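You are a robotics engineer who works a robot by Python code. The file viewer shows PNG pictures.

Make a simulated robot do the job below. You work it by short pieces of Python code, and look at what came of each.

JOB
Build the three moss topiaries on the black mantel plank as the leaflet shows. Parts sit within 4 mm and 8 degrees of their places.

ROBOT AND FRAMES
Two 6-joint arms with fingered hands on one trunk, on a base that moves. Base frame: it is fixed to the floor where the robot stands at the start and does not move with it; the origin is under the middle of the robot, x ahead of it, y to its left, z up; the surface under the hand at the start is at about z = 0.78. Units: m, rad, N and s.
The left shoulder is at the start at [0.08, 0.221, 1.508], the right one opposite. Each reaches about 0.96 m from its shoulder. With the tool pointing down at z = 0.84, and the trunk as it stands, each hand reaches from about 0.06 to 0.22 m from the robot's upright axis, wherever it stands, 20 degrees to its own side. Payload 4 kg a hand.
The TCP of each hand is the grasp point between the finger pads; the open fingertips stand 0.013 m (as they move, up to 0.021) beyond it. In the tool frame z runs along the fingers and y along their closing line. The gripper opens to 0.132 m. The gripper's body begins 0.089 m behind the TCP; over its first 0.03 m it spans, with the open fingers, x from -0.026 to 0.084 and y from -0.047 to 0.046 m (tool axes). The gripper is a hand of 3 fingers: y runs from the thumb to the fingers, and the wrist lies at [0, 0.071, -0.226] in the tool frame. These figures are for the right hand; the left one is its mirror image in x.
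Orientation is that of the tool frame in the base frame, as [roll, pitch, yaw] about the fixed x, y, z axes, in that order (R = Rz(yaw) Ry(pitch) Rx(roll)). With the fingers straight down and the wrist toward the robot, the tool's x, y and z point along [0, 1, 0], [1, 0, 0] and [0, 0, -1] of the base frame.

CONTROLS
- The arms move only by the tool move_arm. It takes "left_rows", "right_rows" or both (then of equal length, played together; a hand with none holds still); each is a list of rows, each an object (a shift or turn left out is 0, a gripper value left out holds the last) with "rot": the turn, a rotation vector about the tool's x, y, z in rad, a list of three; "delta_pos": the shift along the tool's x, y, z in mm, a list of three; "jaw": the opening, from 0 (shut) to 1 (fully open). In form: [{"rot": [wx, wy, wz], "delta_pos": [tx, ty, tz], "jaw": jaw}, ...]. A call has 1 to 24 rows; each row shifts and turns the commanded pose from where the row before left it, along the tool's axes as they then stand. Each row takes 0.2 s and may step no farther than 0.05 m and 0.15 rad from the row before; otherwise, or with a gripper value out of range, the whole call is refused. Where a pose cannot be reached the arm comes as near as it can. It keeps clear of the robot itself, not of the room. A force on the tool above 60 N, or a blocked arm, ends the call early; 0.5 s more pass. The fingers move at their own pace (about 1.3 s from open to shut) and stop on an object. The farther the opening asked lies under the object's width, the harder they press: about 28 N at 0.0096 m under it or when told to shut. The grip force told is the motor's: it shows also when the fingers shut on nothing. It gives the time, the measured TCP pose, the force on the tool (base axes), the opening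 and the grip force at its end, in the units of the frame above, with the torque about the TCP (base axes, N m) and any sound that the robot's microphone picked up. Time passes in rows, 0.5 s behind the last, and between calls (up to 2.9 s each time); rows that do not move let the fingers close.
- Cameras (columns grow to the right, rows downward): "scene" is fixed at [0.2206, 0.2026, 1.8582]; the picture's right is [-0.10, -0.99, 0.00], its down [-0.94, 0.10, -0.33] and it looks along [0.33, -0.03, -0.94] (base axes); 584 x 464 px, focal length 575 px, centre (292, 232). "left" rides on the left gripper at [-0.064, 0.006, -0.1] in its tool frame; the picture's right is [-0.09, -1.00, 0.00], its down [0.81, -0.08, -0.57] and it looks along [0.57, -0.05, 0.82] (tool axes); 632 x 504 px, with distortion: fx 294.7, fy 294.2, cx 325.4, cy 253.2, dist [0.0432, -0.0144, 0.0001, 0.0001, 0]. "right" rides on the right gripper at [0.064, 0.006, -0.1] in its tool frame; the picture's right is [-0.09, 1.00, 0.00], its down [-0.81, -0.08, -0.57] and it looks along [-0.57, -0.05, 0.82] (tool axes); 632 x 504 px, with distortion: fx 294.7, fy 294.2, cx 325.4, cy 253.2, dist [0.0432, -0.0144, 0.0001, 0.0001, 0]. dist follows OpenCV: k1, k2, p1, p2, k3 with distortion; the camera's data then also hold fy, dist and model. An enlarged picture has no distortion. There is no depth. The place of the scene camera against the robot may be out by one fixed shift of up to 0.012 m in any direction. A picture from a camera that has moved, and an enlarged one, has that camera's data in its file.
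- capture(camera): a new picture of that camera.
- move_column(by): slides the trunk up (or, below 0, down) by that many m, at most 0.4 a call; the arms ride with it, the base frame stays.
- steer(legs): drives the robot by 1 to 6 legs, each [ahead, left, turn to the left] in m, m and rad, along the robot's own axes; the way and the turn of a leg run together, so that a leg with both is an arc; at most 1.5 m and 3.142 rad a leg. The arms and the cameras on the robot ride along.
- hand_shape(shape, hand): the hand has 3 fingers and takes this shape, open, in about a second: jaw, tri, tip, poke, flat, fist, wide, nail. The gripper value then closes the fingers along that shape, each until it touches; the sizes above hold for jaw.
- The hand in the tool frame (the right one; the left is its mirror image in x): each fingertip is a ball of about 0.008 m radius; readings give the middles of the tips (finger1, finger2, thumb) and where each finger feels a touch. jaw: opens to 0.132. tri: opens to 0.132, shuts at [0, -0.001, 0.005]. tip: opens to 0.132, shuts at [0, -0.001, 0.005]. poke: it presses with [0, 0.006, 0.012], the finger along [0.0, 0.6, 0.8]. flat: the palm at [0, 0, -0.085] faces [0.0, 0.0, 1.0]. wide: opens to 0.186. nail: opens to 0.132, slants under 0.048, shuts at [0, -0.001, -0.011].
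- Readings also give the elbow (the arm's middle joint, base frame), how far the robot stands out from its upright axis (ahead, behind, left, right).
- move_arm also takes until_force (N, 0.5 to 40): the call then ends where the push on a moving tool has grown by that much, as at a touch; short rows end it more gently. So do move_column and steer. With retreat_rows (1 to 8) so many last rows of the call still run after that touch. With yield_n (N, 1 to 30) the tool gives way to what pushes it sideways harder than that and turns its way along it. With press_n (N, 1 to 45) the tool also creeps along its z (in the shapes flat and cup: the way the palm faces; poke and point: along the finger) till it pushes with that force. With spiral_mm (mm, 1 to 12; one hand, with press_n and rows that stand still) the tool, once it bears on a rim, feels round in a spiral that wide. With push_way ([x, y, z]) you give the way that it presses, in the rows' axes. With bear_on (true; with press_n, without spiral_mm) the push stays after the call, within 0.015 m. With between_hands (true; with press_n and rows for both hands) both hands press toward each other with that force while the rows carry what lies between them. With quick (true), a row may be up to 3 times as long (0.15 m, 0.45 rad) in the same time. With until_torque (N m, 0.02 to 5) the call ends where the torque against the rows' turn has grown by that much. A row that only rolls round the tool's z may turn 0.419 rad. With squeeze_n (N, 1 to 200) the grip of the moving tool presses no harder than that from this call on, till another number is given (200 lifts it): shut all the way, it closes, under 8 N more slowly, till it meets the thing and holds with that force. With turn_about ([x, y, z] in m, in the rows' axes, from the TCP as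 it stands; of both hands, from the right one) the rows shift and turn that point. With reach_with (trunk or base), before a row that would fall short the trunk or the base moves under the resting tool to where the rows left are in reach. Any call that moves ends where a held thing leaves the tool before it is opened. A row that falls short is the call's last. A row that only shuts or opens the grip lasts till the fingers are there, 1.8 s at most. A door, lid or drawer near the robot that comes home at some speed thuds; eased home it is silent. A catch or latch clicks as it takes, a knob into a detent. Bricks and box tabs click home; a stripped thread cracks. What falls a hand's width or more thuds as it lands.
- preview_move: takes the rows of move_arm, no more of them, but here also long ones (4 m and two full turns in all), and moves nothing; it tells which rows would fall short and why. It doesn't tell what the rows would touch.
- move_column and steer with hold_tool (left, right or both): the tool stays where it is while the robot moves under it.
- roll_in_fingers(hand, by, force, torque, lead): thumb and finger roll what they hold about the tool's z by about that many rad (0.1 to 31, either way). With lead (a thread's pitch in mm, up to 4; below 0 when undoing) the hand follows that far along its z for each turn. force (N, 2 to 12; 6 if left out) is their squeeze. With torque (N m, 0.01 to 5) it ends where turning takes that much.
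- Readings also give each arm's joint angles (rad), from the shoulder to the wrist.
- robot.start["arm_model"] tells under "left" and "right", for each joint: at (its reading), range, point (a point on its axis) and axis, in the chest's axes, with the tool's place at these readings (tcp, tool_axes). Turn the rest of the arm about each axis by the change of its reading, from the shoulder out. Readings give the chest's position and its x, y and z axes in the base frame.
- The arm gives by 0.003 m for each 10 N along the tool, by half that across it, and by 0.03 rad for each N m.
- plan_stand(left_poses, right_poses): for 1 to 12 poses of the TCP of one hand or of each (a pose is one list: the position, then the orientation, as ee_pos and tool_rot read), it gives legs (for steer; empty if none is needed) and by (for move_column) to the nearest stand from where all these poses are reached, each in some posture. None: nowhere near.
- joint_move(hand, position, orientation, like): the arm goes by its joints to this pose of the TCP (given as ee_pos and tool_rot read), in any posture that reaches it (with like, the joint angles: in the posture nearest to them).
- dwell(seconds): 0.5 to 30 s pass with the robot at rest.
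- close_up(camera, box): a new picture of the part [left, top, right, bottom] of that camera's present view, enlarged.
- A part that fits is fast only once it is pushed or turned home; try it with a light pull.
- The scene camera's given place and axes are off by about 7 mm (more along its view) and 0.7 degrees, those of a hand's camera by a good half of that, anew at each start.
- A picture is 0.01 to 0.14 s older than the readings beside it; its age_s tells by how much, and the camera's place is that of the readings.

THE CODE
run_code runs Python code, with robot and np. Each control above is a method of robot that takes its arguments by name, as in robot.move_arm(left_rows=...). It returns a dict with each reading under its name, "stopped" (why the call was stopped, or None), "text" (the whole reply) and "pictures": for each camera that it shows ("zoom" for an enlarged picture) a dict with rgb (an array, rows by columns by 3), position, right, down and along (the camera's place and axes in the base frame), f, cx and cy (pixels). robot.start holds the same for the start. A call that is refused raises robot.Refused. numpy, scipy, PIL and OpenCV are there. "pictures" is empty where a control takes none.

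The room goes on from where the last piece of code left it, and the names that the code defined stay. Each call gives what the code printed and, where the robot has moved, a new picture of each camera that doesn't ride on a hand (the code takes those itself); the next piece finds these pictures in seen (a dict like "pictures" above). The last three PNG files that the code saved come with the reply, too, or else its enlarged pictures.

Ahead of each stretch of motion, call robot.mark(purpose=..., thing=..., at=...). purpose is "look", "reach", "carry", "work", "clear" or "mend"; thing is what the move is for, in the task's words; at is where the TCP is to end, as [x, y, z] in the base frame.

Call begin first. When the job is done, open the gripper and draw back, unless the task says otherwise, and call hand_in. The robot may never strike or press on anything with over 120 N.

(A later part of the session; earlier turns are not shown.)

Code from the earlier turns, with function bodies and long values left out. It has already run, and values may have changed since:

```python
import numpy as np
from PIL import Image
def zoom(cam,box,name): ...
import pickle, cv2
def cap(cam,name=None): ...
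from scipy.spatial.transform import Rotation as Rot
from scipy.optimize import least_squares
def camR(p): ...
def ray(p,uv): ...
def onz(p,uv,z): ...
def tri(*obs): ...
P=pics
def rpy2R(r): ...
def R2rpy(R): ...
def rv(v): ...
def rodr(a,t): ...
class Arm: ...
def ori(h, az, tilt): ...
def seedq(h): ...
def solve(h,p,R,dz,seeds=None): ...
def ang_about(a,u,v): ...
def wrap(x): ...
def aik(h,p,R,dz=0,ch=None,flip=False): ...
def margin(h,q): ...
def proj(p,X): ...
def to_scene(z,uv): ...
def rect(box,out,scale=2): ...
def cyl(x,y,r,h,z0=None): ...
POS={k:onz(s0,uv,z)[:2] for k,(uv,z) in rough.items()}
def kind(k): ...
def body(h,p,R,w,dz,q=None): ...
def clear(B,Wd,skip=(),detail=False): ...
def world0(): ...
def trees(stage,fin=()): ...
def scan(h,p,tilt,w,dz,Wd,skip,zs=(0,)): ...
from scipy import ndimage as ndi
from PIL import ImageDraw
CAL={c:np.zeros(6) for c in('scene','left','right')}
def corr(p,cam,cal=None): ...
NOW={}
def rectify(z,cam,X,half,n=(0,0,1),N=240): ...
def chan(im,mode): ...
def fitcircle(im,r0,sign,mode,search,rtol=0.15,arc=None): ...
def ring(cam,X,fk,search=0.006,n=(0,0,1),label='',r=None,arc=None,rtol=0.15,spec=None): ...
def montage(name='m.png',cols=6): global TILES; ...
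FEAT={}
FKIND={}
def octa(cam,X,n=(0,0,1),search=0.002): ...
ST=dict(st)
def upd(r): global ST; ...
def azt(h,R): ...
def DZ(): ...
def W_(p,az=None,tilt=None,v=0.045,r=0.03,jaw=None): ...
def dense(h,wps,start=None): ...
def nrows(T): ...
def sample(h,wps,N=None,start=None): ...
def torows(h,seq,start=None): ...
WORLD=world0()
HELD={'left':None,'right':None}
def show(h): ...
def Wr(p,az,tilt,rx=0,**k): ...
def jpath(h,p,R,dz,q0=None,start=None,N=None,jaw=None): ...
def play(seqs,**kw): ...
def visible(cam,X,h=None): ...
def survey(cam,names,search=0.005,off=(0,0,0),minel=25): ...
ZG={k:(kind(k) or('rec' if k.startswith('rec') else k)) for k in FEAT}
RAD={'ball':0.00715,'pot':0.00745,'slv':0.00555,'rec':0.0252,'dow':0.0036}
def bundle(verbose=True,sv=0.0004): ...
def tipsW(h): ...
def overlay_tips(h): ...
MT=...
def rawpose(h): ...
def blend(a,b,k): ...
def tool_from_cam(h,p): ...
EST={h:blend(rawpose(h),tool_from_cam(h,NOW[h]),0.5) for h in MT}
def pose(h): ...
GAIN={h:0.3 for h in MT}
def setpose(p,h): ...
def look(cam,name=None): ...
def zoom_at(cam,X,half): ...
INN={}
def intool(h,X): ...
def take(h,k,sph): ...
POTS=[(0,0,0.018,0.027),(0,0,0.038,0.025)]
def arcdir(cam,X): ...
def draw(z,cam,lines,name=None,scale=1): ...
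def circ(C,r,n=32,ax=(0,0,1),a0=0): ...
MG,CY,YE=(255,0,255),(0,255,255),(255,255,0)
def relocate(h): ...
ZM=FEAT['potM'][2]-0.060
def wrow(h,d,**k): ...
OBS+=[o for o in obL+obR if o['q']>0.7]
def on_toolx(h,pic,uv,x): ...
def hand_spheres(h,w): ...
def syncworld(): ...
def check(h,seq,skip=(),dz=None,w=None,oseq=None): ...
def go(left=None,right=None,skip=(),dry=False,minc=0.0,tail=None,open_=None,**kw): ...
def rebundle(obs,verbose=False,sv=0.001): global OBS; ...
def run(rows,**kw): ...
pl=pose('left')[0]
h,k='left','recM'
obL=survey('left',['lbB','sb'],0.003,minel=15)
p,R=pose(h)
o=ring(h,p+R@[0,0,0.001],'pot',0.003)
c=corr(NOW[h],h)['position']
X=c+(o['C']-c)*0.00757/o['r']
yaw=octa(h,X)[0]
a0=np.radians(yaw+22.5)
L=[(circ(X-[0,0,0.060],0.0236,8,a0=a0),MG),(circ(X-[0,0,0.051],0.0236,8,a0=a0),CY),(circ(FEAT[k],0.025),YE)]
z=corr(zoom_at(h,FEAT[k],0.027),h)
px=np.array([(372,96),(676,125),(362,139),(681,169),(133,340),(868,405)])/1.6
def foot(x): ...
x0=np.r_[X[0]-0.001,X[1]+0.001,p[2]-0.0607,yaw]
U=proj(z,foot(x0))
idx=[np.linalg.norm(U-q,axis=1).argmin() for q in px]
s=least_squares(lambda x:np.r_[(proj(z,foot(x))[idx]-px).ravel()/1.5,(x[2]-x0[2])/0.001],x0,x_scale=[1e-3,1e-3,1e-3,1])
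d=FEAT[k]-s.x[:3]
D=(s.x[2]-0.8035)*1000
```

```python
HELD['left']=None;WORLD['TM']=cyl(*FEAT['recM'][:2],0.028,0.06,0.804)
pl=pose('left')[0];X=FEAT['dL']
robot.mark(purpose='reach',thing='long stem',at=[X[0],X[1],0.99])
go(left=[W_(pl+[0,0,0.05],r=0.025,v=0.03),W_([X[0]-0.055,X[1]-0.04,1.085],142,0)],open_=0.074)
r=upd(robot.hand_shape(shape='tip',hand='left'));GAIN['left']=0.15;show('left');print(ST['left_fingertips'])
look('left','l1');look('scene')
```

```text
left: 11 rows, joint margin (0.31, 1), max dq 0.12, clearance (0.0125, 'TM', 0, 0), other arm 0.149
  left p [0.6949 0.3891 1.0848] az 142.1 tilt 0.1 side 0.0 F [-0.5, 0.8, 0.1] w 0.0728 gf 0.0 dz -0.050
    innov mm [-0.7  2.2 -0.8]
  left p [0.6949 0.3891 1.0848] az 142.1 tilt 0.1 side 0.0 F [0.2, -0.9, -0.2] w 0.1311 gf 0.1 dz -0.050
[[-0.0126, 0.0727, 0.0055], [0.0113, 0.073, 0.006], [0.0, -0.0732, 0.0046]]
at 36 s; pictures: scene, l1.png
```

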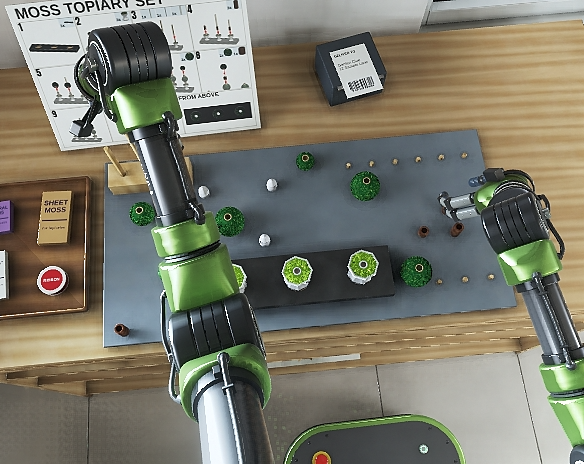

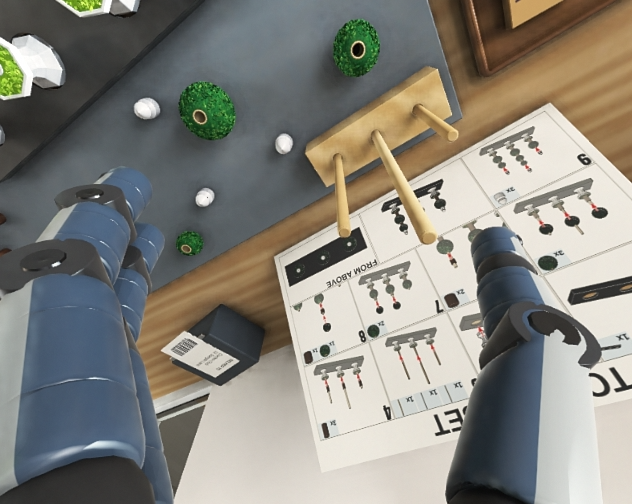

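```python
ims=[]
for k in('dS','dL','dM'):
    X=FEAT[k];ims.append(draw(zoom_at('left',X,0.02),'left',[(circ(X,0.0035,12),MG)]))
ims.append(draw(zoom_at('left',[0.749,0.428,0.826],0.065),'left',[(circ([*FEAT[k][:2],0.826],0.005,12),MG) for k in('dS','dL','dM')]))
Image.fromarray(np.vstack([np.hstack(ims[:2]),np.hstack(ims[2:])])).save('b.png')
obL=survey('left',['mbB','lbA','sb'],0.003,minel=15);TILES=[]
```

```text
left mbB [0.6656 0.4468 0.8307] d [0.7797 0.3987] r 7.13 q 0.98
  left lbA [0.6267 0.2769 0.8429] d [0.0916 0.0911] r 7.15 q 1.00
  left sb [0.7439 0.114  0.8188] d [-0.9019  0.045 ] r 7.15 q 0.93
at 36 s; pictures: b.png
```

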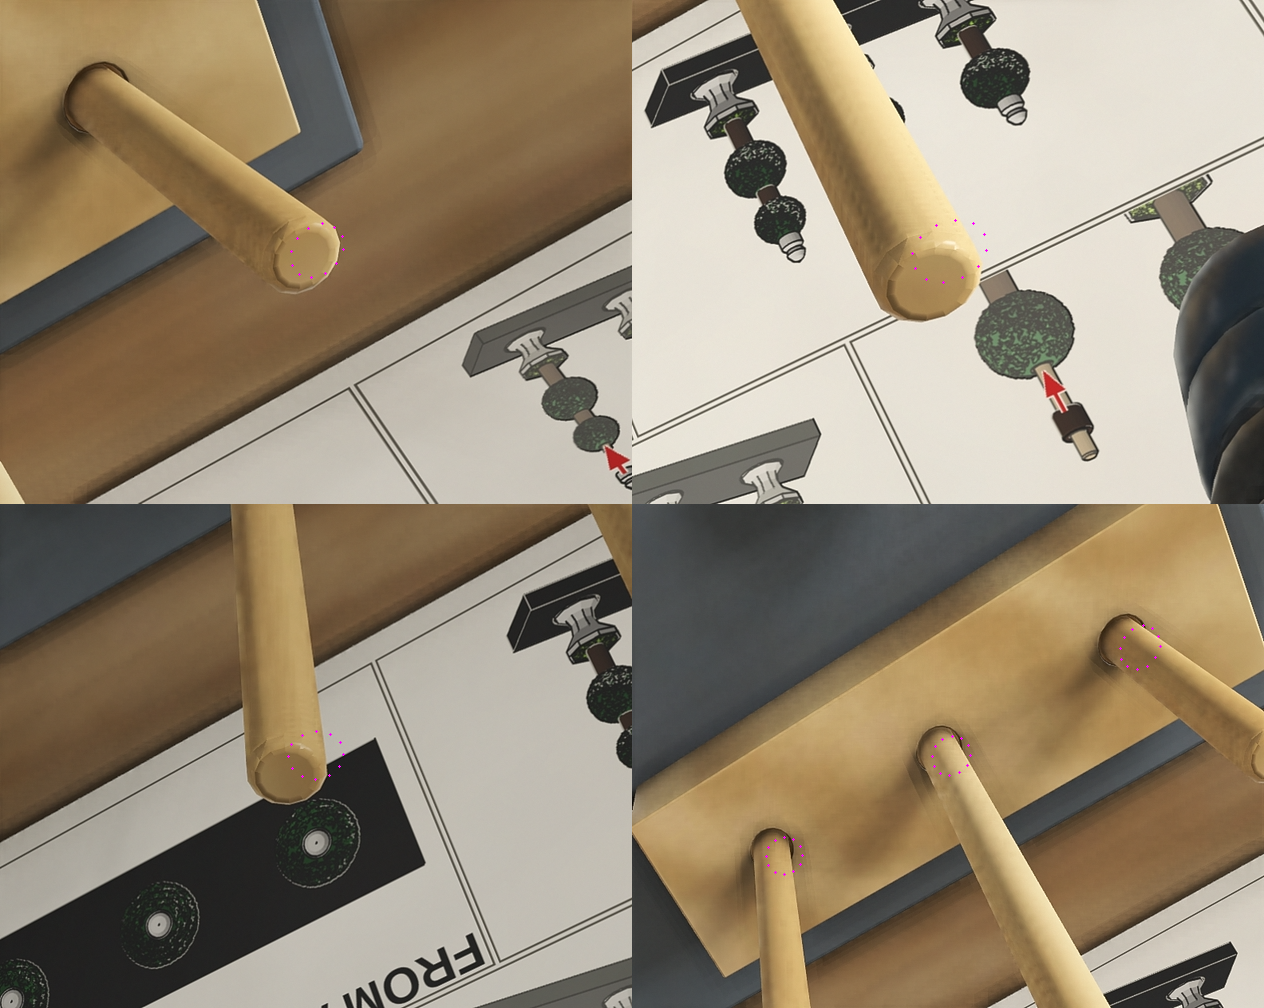

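```python
zs={k:zoom_at('left',FEAT[k],0.02) for k in('dS','dL','dM')};zb=zoom_at('left',[0.749,0.428,0.826],0.065)
def rays(*lst):
    A=np.zeros((3,3));b=np.zeros(3);rs=[]
    for o,d in lst:
        d=d/np.linalg.norm(d);M=np.eye(3)-np.outer(d,d);A+=M;b+=M@o;rs.append((o,M))
    x=np.linalg.solve(A,b);return x,[round(float(np.linalg.norm(M@(x-o)))*1000,2) for o,M in rs]
def obsray(o):
    c=CAL[o['cam']];return o['pos']+o['R']@c[3:],o['R']@rv(c[:3])@o['dir']
DB={}
for k,uv,ub,us in(('dS',(307,259),(1123-632,641-504),(108,241)),('dL',(931-632,285),(941-632,752-504),(190,233)),('dM',(287,776-504),(773-632,853-504),(272,226))):
    o=[o for o in OBS if o['name']==k][0];X,e=rays(obsray(o),ray(corr(zs[k],'left'),uv))
    B,e2=rays(ray(corr(P['sA'],'scene'),us),ray(corr(zb,'left'),ub));print(k,X,e,B,e2);FEAT[k]=X;DB[k]=B
ob=[ring('left',FEAT[k],'dow',0.001,label=k,rtol=0.05,r=0.0036) for k in('dS','dL','dM')];print([(o['C'],o['r'],o['q']) for o in ob]);montage('a.png')
```

```text
dS [0.7496 0.4781 0.9331] [0.7, 0.7] [0.7486 0.4778 0.8235] [0.36, 0.36]
dL [0.743  0.4252 1.0509] [0.45, 0.45] [0.7469 0.4269 0.8266] [0.55, 0.55]
dM [0.744  0.3759 1.0005] [0.42, 0.42] [0.7453 0.3765 0.8285] [0.8, 0.8]
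[(array([0.7503, 0.4776, 0.9331]), np.float64(0.003729417014532858), 0.32222222222222224), (array([0.7437, 0.4251, 1.0509]), np.float64(0.0035297531162870174), 0.4444444444444444), (array([0.745 , 0.3759, 1.0005]), np.float64(0.003719411739036001), 0.3222222222222222)]
at 36 s; pictures: a.png
```

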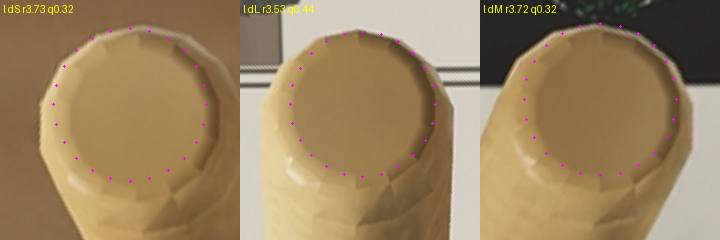

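```python
OBS=[o for o in OBS if FKIND[o['name']]!='dow']
rebundle(obL)
zs1={k:(corr(z_,'left')) for k,z_ in zs.items()};R1={'dS':ray(zs1['dS'],(307,259)),'dL':ray(zs1['dL'],(299,285)),'dM':ray(zs1['dM'],(287,272))}
POS.update({k:FEAT[k][:2] for k in R1});syncworld()
go(left=[W_([0.744,0.4255,1.075],135,0,jaw=0.036,v=0.03)],skip=('dL',));print(ST['left_fingertips'])
look('left','l1')
ims=[draw(zoom_at('left',FEAT[k],0.02),'left',[(circ(FEAT[k],0.0035,12),MG)]) for k in('dS','dL','dM')]
ims.append(draw(zoom_at('left',[0.749,0.428,0.826],0.065),'left',[(circ(DB[k],0.005,12),MG) for k in('dS','dL','dM')]))
Image.fromarray(np.vstack([np.hstack(ims[:2]),np.hstack(ims[2:])])).save('b.png')
```

```text
relocate left [-0.6 -0.3  2.2 -0.3 -0.  -0.2]
  left: 4 rows, joint margin (0.39, 3), max dq 0.11, clearance (0.0643, 'dM', 0, 3), other arm 0.333
  left p [0.7439 0.4255 1.075 ] az 135.0 tilt -0.0 side -0.0 F [-0.8, 0.6, 0.0] w 0.0489 gf 4.0 dz -0.050
    innov mm [-0.9  0.3  0.2]
[[-0.0124, 0.0322, 0.0051], [0.0124, 0.0326, 0.0044], [0.0001, -0.0345, 0.0041]]
at 38 s; pictures: scene, l1.png, b.png
```

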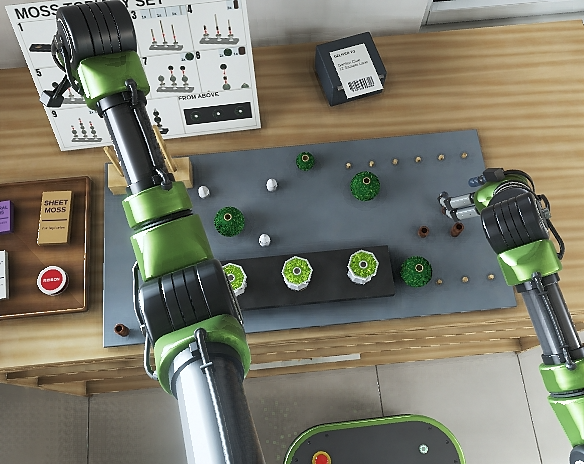

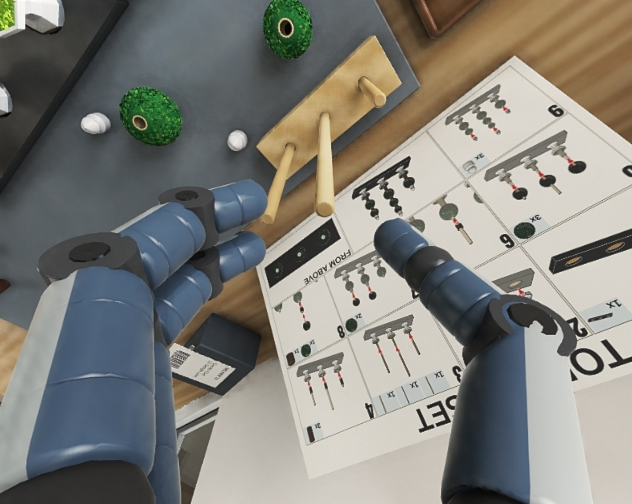

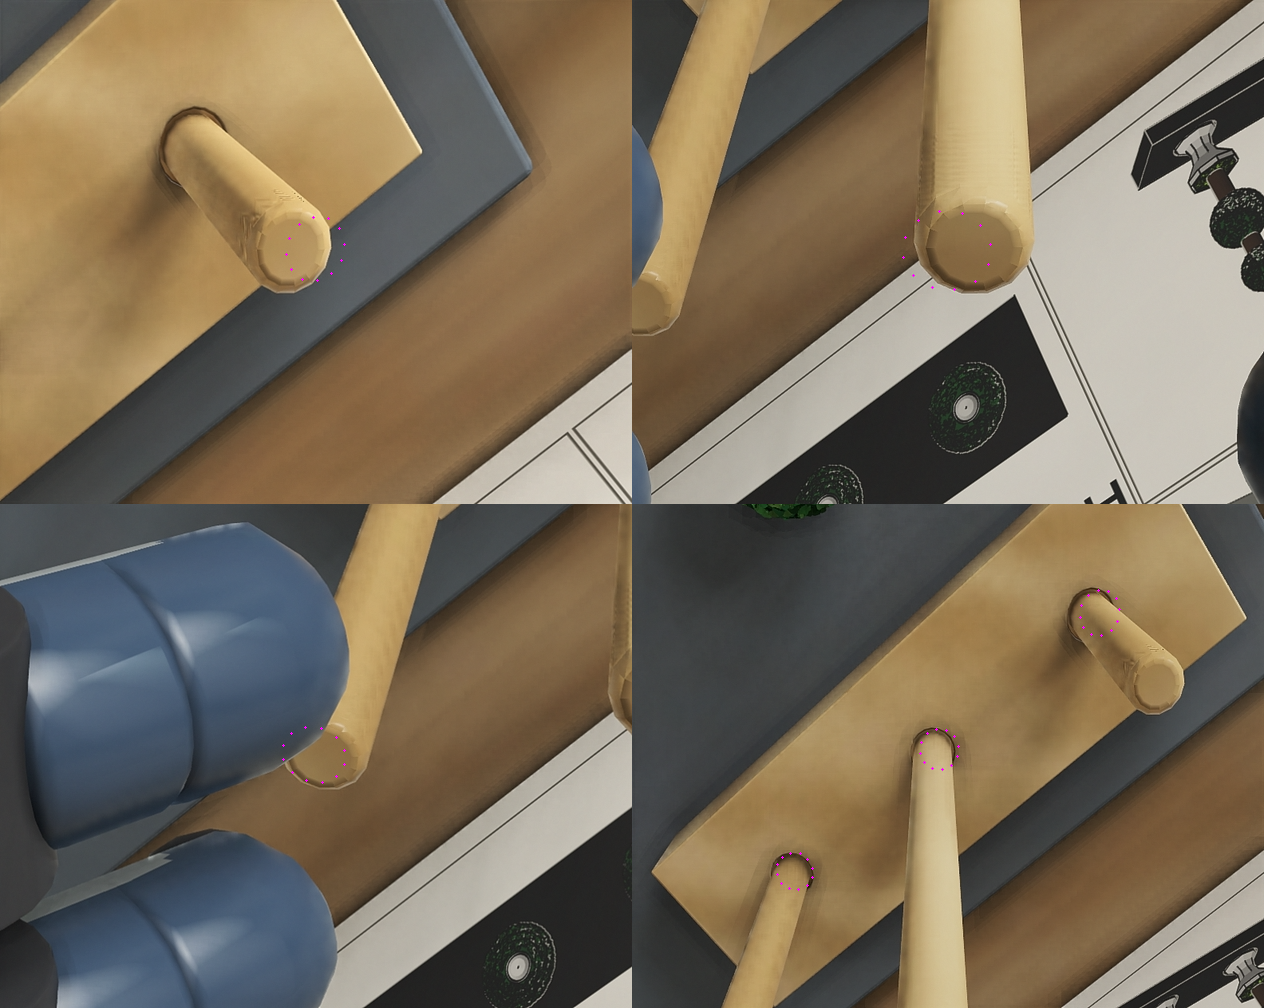

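```python
z2={k:corr(zoom_at('left',FEAT[k],0.02),'left') for k in R1};zb2=corr(zoom_at('left',[0.749,0.428,0.826],0.065),'left')
obL=survey('left',['mbB','lbA'],0.003,minel=15);TILES=[]
for k,uv,ub,ub1 in(('dS',(290,251),(1091-632,615-504),(1123-632,641-504)),('dL',(974-632,247),(934-632,750-504),(941-632,752-504)),('dM',(324,758-504),(792-632,875-504),(773-632,853-504))):
    X,e=rays(R1[k],ray(z2[k],uv));B,e2=rays(ray(corr(zb,'left'),ub1),ray(zb2,ub));print(k,X,e,B,e2,onz(zb2,ub,0.8245));FEAT[k]=X;DB[k]=onz(zb2,ub,0.8245)
POS.update({k:FEAT[k][:2] for k in R1});syncworld()
Wd=dict(WORLD)
for k,t in(('dS','L'),('dL','M'),('dM','R')):
    print(k,'pick ',scan('left',np.r_[FEAT[k][:2],0.868],58,0.03,DZ(),Wd,(k,),(0,0.07)));Wd.pop(k)
    print(k,'place',scan('left',np.r_[FEAT['rec'+t][:2],0.897],58,0.03,DZ(),Wd,(),(0,0.07)));Wd['D'+t]=cyl(*FEAT['rec'+t][:2],0.005,FEAT[k][2]-0.795,0.824)
def prev1(h,p,R):
    s=[];p0,R0=pose(h);w=Rot.from_matrix(R0.T@R).as_rotvec()
    return robot.preview_move(**{h+'_rows':torows(h,[(p0+(p-p0)*t,R0@rv(w*t),None) for t in np.linspace(0,1,9)[1:]])})['text'].split('\n')[0]
for t in 'LMR':
    for az in(135,150,165,180):
        p=np.r_[FEAT['rec'+t][:2],0.897];print(t,az,aik('left',p,ori('left',az,58),DZ()),prev1('left',p,ori('left',az,58))[:200])
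```

```text
left mbB [0.6656 0.4454 0.8308] d [ 0.3709 -1.0695] r 7.12 q 0.99
  left lbA [0.6276 0.2755 0.843 ] d [ 0.7099 -1.1749] r 7.16 q 1.00
dS [0.7453 0.4752 0.9443] [0.01, 0.01] [0.7455 0.4756 0.8353] [0.17, 0.17] [0.7471 0.4758 0.8245]
dL [0.7456 0.4257 1.0479] [0.47, 0.47] [0.7448 0.4266 0.8351] [0.18, 0.18] [0.7462 0.4255 0.8245]
dM [0.7455 0.3755 0.9988] [0.15, 0.15] [0.7445 0.3767 0.8342] [0.04, 0.04] [0.7459 0.3741 0.8245]
dS pick  ...... ....21 xxx... ...... 
dS place ...222 2...22 2222.. ...... 
dL pick  ...... ....21 xxx... ...... 
dL place ..221x ...222 22.... ...... 
dM pick  ...... ....44 x11... ...... 
dM place ..x21. .x1222 22.... ...... 
L 135 [ 0.5436 -0.2697  1.7507  0.9542 -0.6241 -3.049 ] left hand would fall short: row 8 (row 8: joint 6 at its end (1 is at the shoulder); short by 0.004 m and 0.017 rad; another posture of the arm reaches the last pose; with reach_with the robot looks f
L 150 [ 0.3936 -0.3661  1.8244  0.3887 -0.3365 -2.3771] every row is in reach
L 165 [ 0.172  -0.41    1.8546 -0.8036 -0.4446 -1.0534] every row is in reach
L 180 [-0.0625 -0.3868  1.8393 -1.1136 -0.862  -0.5994] every row is in reach
M 135 [ 0.092  -0.3744  1.8304  0.2873 -0.3211 -2.2641] every row is in reach
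M 150 [-0.1347 -0.4127  1.8568 -0.8589 -0.4768 -0.9844] every row is in reach
M 165 [-0.367  -0.3836  1.8376 -1.1224 -0.9005 -0.5764] every row is in reach
M 180 [-0.5357 -0.2971  1.7744 -1.1583 -1.3006 -0.4013] every row is in reach
R 135 [-0.4028 -0.3292  1.7987 -0.8306 -0.4977 -1.0147] every row is in reach
R 150 [-0.6064 -0.3012  1.7778 -1.1007 -0.89   -0.6138] every row is in reach
R 165 [-0.7597 -0.2178  1.7095 -1.1531 -1.2715 -0.4299] every row is in reach
R 180 [-0.8468 -0.098   1.5974 -1.1458 -1.5931 -0.2949] every row is in reach
at 38 s; pictures: scene, 262_zoom.png, 263_zoom.png, 264_zoom.png
```

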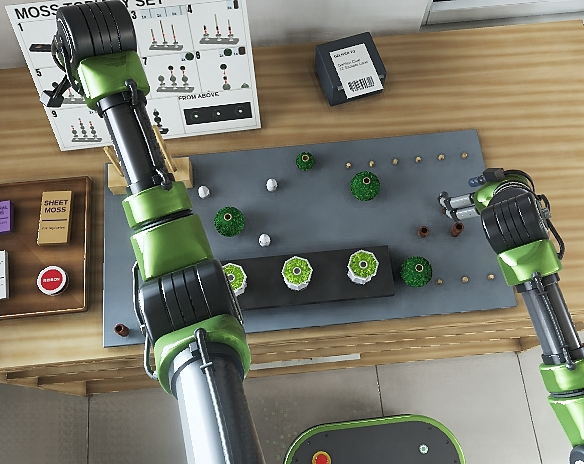

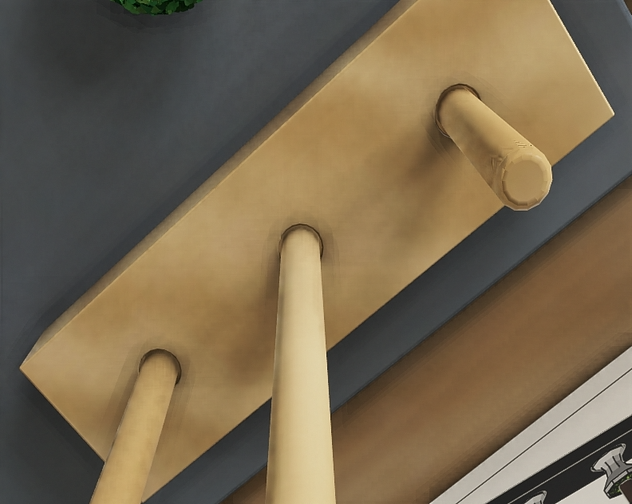

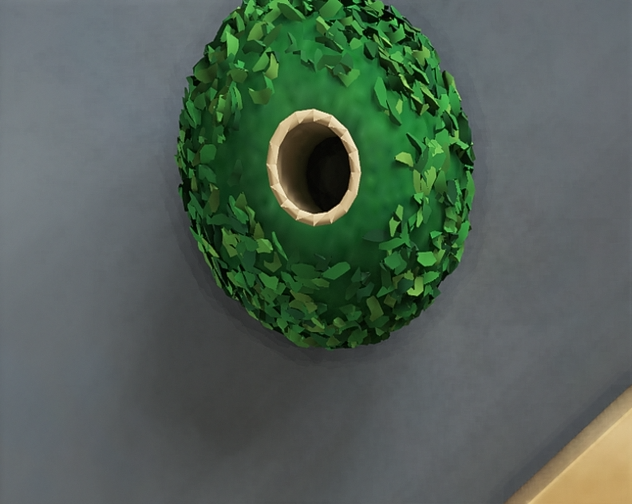

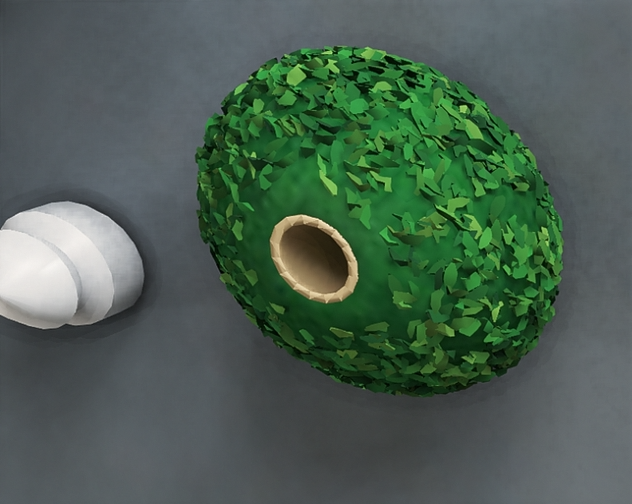

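```python
for k,y,t in(('dS',0.4755,0.942),('dL',0.4258,1.048),('dM',0.3758,0.999)):FEAT[k]=np.array([0.7453,y,t])
POS.update({k:FEAT[k][:2] for k in R1})
_sync2=syncworld
def syncworld():
    _sync2();WORLD['block']=[('box',(0.719,0.345,ZM),(0.772,0.507,0.835))]
syncworld()
def tcp_for(h,X,az,tilt,off=(0,0.0012,0.005)): return np.array(X,float)-ori(h,az,tilt)@np.array(off)
def cdir(az): return np.array([np.cos(np.radians(az)),np.sin(np.radians(az)),0])
G=tcp_for('left',[*FEAT['dS'][:2],0.865],152,58)
robot.mark(purpose='reach',thing='short stem',at=list(G))
r=upd(robot.hand_shape(shape='jaw',hand='left'));GAIN['left']=0.1
go(left=[W_([0.675,0.49,1.03],152,28,jaw=0.034,r=0.05),W_(G+cdir(152)*0.035+[0,0,0.012],152,58)])
look('left','l1')
```

```text
left: 10 rows, joint margin (-0.02, 9), max dq 6.01, clearance (0.0191, 'dL', 0, 0), other arm 0.338
  preview: left hand would fall short: row 10 (row 10: joint 6 at its end (1 is at the shoulder); short by 0.01 m and 0.035 rad; another posture of the arm reaches the last pose; with reach_with the robot looks for a place from which the rows are in reach)
Traceback (most recent call last):
  File "code55", line 13, in <module>
    go(left=[W_([0.675,0.49,1.03],152,28,jaw=0.034,r=0.05),W_(G+cdir(152)*0.035+[0,0,0.012],152,58)])
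    ~~^^^^^^^^^^^^^^^^^^^^^^^^^^^^^^^^^^^^^^^^^^^^^^^^^^^^^^^^^^^^^^^^^^^^^^^^^^^^^^^^^^^^^^^^^^^^^^^
  File "code45", line 29, in go
    assert 'every row is in reach' in t
           ^^^^^^^^^^^^^^^^^^^^^^^^^^^^
AssertionError
at 39 s; pictures: scene
```

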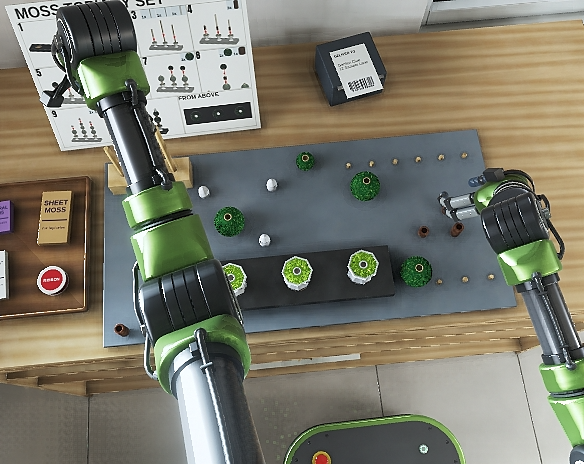

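```python
for ti in(55,58):
  for az in(155,160,165,170):
    G=tcp_for('left',[*FEAT['dS'][:2],0.865],az,ti);s=''
    for p in(G+cdir(az)*0.03+[0,0,0.01],G,G+[0,0,0.055]):
        B,q=body('left',p,ori('left',az,ti),0.03,DZ());s+=' %s %s'%(np.round(q[3:],2),clear(B,WORLD,('dS',),True))
    print(ti,az,s)
```

```text
55 155  [ 0.8  -0.27 -2.87] (0.0263, 'block', 1) [ 1.07 -0.17 -3.13] (0.0122, 'block', 1) [ 0.45 -0.35 -2.49] (0.0132, 'dL', 3)
55 160  [ 0.39 -0.23 -2.42] (0.0261, 'block', 1) [ 0.39 -0.12 -2.4 ] (0.0113, 'dL', 3) [ 0.14 -0.34 -2.15] (0.0113, 'dL', 3)
55 165  [-0.1  -0.23 -1.89] (0.0257, 'block', 1) [-0.41 -0.15 -1.56] (0.0096, 'dL', 6) [-0.17 -0.35 -1.8 ] (0.0096, 'dL', 6)
55 170  [-0.5  -0.28 -1.44] (0.0252, 'block', 1) [-0.81 -0.23 -1.11] (0.0066, 'dL', 6) [-0.44 -0.4  -1.5 ] (0.0066, 'dL', 6)
58 155  [ 1.08 -0.25 -3.12] (0.0258, 'block', 1) [ 1.54 -0.18  2.71] (0.0118, 'block', 1) [ 0.62 -0.31 -2.63] (0.0138, 'dL', 3)
58 160  [ 0.67 -0.18 -2.66] (0.0255, 'block', 1) [ 1.04 -0.08 -3.03] (0.0118, 'dL', 3) [ 0.26 -0.28 -2.24] (0.0118, 'dL', 3)
58 165  [ 0.01 -0.16 -1.96] (0.0251, 'block', 1) [-0.49 -0.08 -1.45] (0.0101, 'dL', 3) [-0.13 -0.29 -1.81] (0.0101, 'dL', 3)
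58 170  [-0.56 -0.22 -1.35] (0.0247, 'block', 1) [-1.02 -0.17 -0.87] (0.0074, 'dL', 6) [-0.46 -0.34 -1.45] (0.0074, 'dL', 6)
at 39 s; pictures: none, as the robot has not moved
```

```python
AZD,TID=161,55
G=tcp_for('left',[*FEAT['dS'][:2],0.867],AZD,TID)
go(left=[W_([0.675,0.485,1.03],158,26,jaw=0.03,r=0.05),W_(G+cdir(AZD)*0.03+[0,0,0.01],AZD,TID)])
look('left','l1')
def stemfit(cam,A,B,mode='rb',half=0.012,label='',n=40,rad=0.00475):
    # fit both silhouette edges of a stem lying near A..B; returns offsets (m) of its middle at A and B along the side vector, and its width ratio
    A,B=np.array(A,float),np.array(B,float);M=(A+B)/2;z=zoom_at(cam,M,np.linalg.norm(B-A)*0.55+0.003);c=corr(z,cam)
    ax=(B-A)/np.linalg.norm(B-A);sd=np.cross(ax,M-c['position']);sd/=np.linalg.norm(sd)
    t=np.linspace(0,1,240);u=np.linspace(-half,half,240);Q=A+t[:,None,None]*(B-A)+u[None,:,None]*sd
    uv=(proj(c,Q.reshape(-1,3))-0.5).reshape(240,240,2).astype(np.float32);im=cv2.remap(z['rgb'],uv[...,0],uv[...,1],cv2.INTER_LINEAR)
    s=2*half/239;f=ndi.gaussian_filter(im.astype(float),(2,1.0,0));g=np.sqrt(np.linalg.norm(np.gradient(f,axis=1),axis=2))
    rows=np.arange(4,236,4);best=(-1,);hw0=rad/s
    for hw in np.arange(hw0*0.9,hw0*1.1,1.0):
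        a=np.arange(hw+2,237-hw,1.0);Aa,Bb=np.meshgrid(a,a);cc=Aa.ravel()[:,None]+(Bb-Aa).ravel()[:,None]*rows/239
        sc=(g[rows,np.round(cc-hw).astype(int)]+g[rows,np.round(cc+hw).astype(int)]).mean(1);i=sc.argmax()
        if sc[i]>best[0]:best=(sc[i],Aa.ravel()[i],Bb.ravel()[i],hw)
    from scipy.optimize import minimize
    fn=lambda x:-sum(ndi.map_coordinates(g,[rows,x[0]+(x[1]-x[0])*rows/239+sg*x[2]],order=1).mean() for sg in(-1,1))
    x=minimize(fn,best[1:],method='Nelder-Mead',options=dict(initial_simplex=np.array(best[1:])+np.r_[np.zeros((1,3)),np.eye(3)*0.7])).x
    I=Image.fromarray(im);d=ImageDraw.Draw(I)
    for r_ in range(4,240,12):
        for sg in(-1,1):
            v=x[0]+(x[1]-x[0])*r_/239+sg*x[2];d.ellipse([v-1,r_-1,v+1,r_+1],fill=MG)
    d.text((3,3),'%s %s r%.2f'%(cam[0],label,x[2]*s*1000),fill=YE);TILES.append(np.array(I))
    A2=A+sd*(x[0]-119.5)*s;B2=B+sd*(x[1]-119.5)*s;nrm=np.cross(A2-c['position'],B2-c['position'])
    return dict(A=A2,B=B2,r=x[2]*s,o=c['position'],n=nrm/np.linalg.norm(nrm),sd=sd)
obL=survey('left',['mbB'],0.003,minel=15)
for k in('dS','dL','dM'):
    f=stemfit('left',[*FEAT[k][:2],0.84],[*FEAT[k][:2],0.90],label=k);print(k,f['A'],f['B'],f['r'],intool('left',f['A']))
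montage('a.png')
```

```text
left: 10 rows, joint margin (0.42, 0), max dq 0.25, clearance (0.0175, 'dL', 0, 1), other arm 0.337
  left p [0.7132 0.4883 0.8802] az 161.0 tilt 55.0 side 0.0 F [-0.7, -0.3, 0.2] w 0.0298 gf 0.1 dz -0.050
    innov mm [-0.8  1.9  1.2]
  left mbB [0.6628 0.4476 0.8308] d [-2.4025  1.0653] r 7.04 q 0.99
dS [0.7454 0.4759 0.84  ] [0.7454 0.4759 0.9   ] 0.00497071225052964 [-13.2646   1.4212  51.43  ]
dL [0.7451 0.4255 0.84  ] [0.7451 0.4255 0.9   ] 0.004970714856857677 [-4.0525 49.188  64.6711]
dM [0.7446 0.3751 0.84  ] [0.7446 0.3751 0.9   ] 0.005020882707815368 [ 5.0862 96.9143 77.8069]
at 41 s; pictures: scene, l1.png, a.png
```

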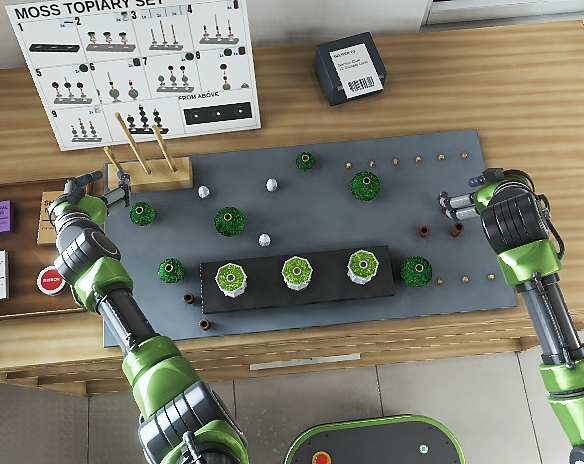

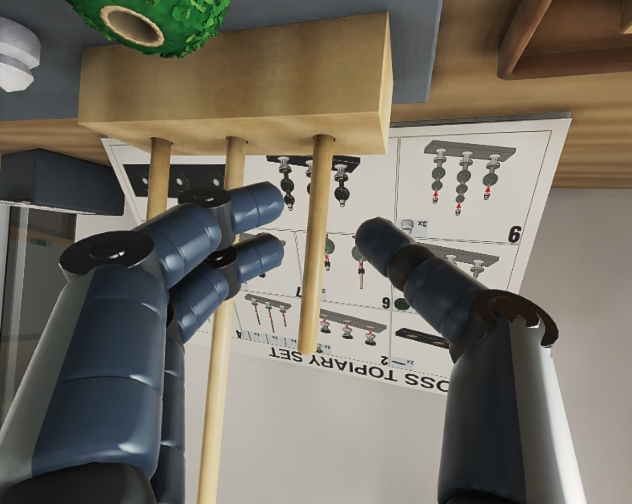

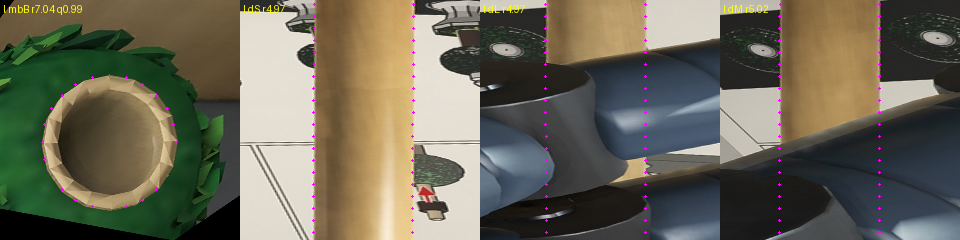

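```python
rebundle(obL,True)
f=stemfit('left',[*FEAT['dS'][:2],0.84],[*FEAT['dS'][:2],0.92],label='dS',rad=0.005);TILES=[];print(f['A'],f['B'],f['r'])
X=np.r_[(f['A'][:2]+f['B'][:2])/2,0.942]
draw(zoom_at('left',X,0.012),'left',[(circ(X-[0,0,dz_],0.005,24),c_) for dz_,c_ in((0,MG),(0.005,CY))],'b.png')
G=tcp_for('left',[X[0],X[1],0.867],AZD,TID)
go(left=[W_(G,AZD,TID,v=0.015)],skip=('dS',),tail=[{'jaw':0}],squeeze_n=10);print(ST['left_fingertips'],ST.get('left_touch'))
look('left','l1')
f=stemfit('left',[X[0],X[1],0.837],[X[0],X[1],0.93],label='dS',rad=0.005);print(f['A'],f['B'],f['r'],intool('left',f['A']),intool('left',f['B']));montage('a.png')
```

```text
scene rot mrad [ 0.8 -2.5 11.5] shift mm [ 9.12 -9.83 -0.09] sd [2.4 1.8 1.3 2.2 2.7 1.6]
left rot mrad [-3.   2.5 -2.8] shift mm [1.35 0.45 2.22] sd [1.1 1.4 1.3 0.7 0.8 0.9]
right rot mrad [-5.1  3.4  7.7] shift mm [ 4.2  -1.63 -2.08] sd [1.5 1.7 1.5 0.5 0.7 0.9]
z {'lb': (0.8421, 1.0), 'mb': (0.8298, 1.0), 'pot': (0.8484, 1.0), 'rec': (0.8104, 1.0), 'sb': (0.818, 1.0), 'sl': (0.8236, 1.0), 'ss': (0.8066, 1.0)}
rad {'ball': 7.16, 'pot': 7.48, 'slv': 5.56, 'rec': 25.14, 'dow': 3.67}
rms mm 0.08 worst [(('scene', 0), 'recR', 0.27), (('right', 6), 'recR', 0.22), (('left', 13), 'lbB', 0.19), (('left', 20), 'sb', 0.16)] rad rms 0.003
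view shifts {('left', 16): [0.1, -0.1, -1.1], ('left', 20): [-0.5, -0.1, -0.2], ('left', 24): [0.5, 0.2, 0.3]}
  relocate left [-0.  -0.1  0.1  0.5  0.2  0.3]
[0.7455 0.4762 0.84  ] [0.7455 0.4762 0.92  ] 0.004920503912706151
  left: 4 rows, joint margin (0.7, 3), max dq 0.07, clearance (0.0115, 'dL', 3, 3), other arm 0.339
  left p [0.7419 0.4785 0.8698] az 161.0 tilt 55.0 side 0.0 F [-1.2, 0.3, 0.1] w 0.0057 gf 9.9 dz -0.050
    innov mm [-1.5 -2.  -1.5]
[[-0.0121, 0.0091, 0.0047], [0.0124, 0.0086, 0.0051], [-0.0002, -0.0105, 0.0028]] [[-0.0091, 0.0041, 0.0069], [0.0089, 0.0047, 0.0011], [0.0003, -0.0056, 0.0033]]
[0.746  0.4776 0.837 ] [0.7449 0.4743 0.93  ] 0.005015121158221121 [-24.3716  -0.5775  22.1439] [ 51.8574   2.9439 -31.1264]
at 45 s; pictures: scene, b.png, l1.png, a.png
```

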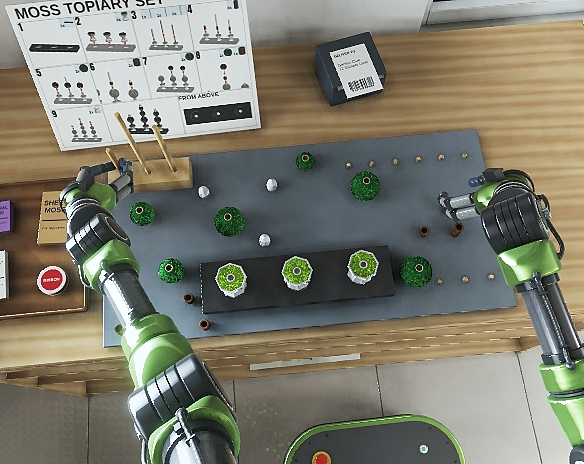

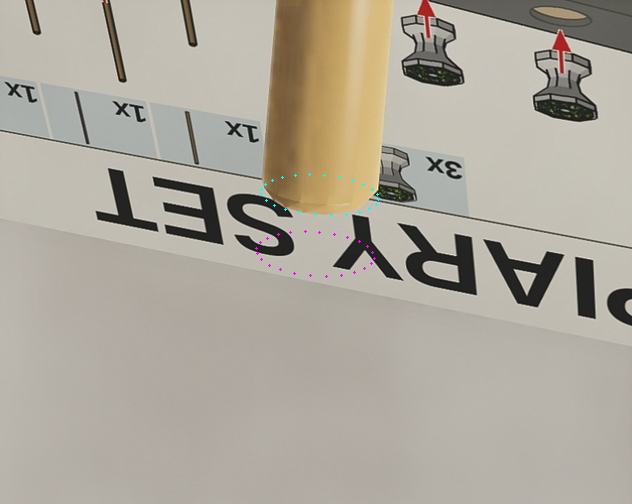

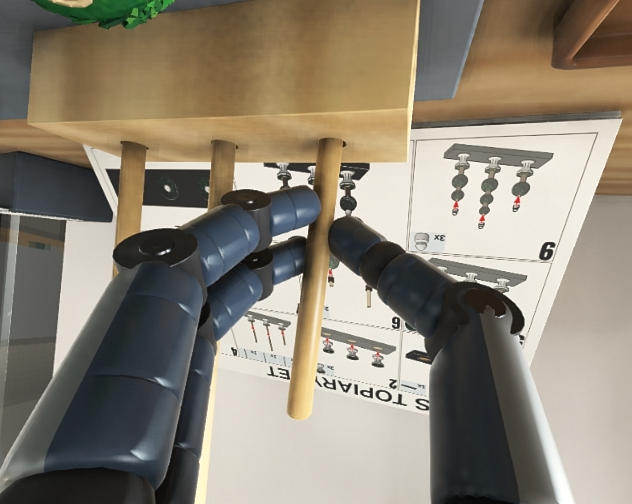

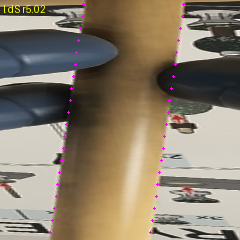

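```python
look('scene')
for t in 'LMR':
    k='P'+t;FKIND[k]='pot';ZG[k]='P';FEAT[k]=np.r_[FEAT['rec'+t][:2],0.8628]
    o=ring('scene',FEAT[k],'pot',0.003,label=k);print(k,o['C'],(o['C']-FEAT[k])*1000,o['r'],o['q'],octa('scene',o['C'])[0]);FEAT[k]=o['C'];OBS.append(o);TILES=[]
ZM=0.7885;syncworld()
def stemsph(h,up,down):
    p,R=pose(h);c=np.array([0,0.001,0.004]);ax=R.T@[0,0,1.]
    return [(*(c+ax*t),0.005) for t in np.linspace(-down+0.005,up-0.005,14)]
take('left','dS',stemsph('left',0.072,0.076));pl=pose('left')[0]
HP=tcp_for('left',[*FEAT['PL'][:2],0.953],172,TID)
robot.mark(purpose='carry',thing='short stem',at=list(HP))
go(left=[W_(pl+[-0.0008,-0.002,0.085],r=0.03,v=0.02),W_(HP+[0.02,0.015,0.012],170,TID,r=0.02),W_(HP,172,TID,v=0.02)],skip=('block',))
look('left','l1');look('right','r1')
```

```text
PL [0.5019 0.2782 0.8628] [-1.0467 -0.81    0.    ] 0.0074958514573480045 0.8777777777777778 21.5
PM [0.501  0.1587 0.8628] [-0.1687 -0.2349  0.    ] 0.007477291581219797 0.9111111111111111 21.5
PR [0.4994 0.0387 0.8628] [-0.0929 -0.4203  0.    ] 0.00749619987602241 0.9333333333333333 21.5
  left: 14 rows, joint margin (0.5, 13), max dq 0.19, clearance (0.0131, 'mat', 48, 0), other arm 0.311
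  left p [0.4983 0.2796 0.9557] az 172.1 tilt 54.9 side 0.1 F [-0.2, 0.1, 0.2] w 0.0 gf 9.7 dz -0.050
    innov mm [ 0.9 -1.3 -0.6]
at 49 s; pictures: scene, l1.png, r1.png
```

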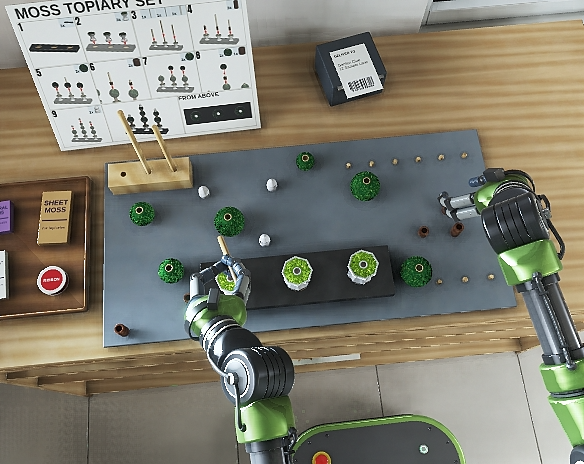

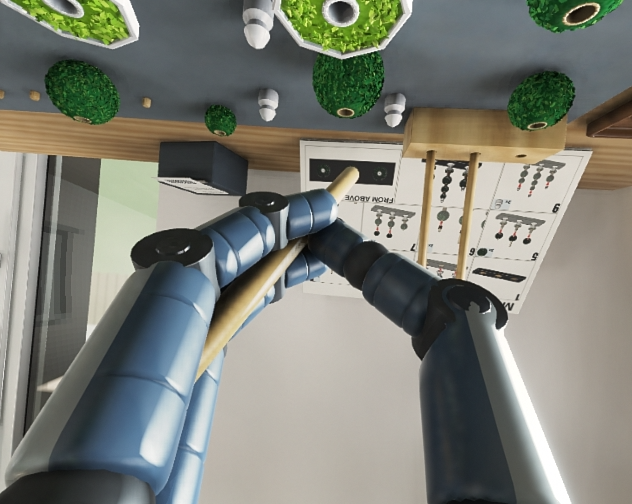

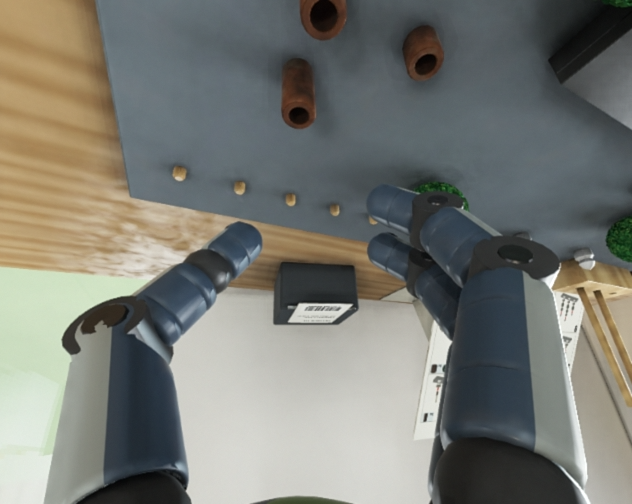

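```python
print(ST['left_fingertips'],ST.get('left_touch'),ST['left_grip_width'])
look('scene');look('left')
zs_=robot.close_up(camera='scene',box=[180,225,290,312])['pictures']['zoom'];Image.fromarray(zs_['rgb']).resize((1168,928)).save('a.png')
zl_=robot.close_up(camera='left',box=[150,150,440,381])['pictures']['zoom'];Image.fromarray(zl_['rgb']).resize((1264,1008)).save('b.png')
zl_=dict(zl_);zl_.update({k:NOW['left'][k] for k in('position','right','down','along')})
```

```text
[[-0.0124, 0.0021, 0.0029], [0.012, 0.002, 0.003], [0.0004, -0.0046, 0.0006]] [[-0.0055, 0.0328, -0.0613], [0.005, 0.0328, -0.0608], [0.0003, 0.0007, 0.0036]] 0.0
at 49 s; pictures: a.png, b.png
```

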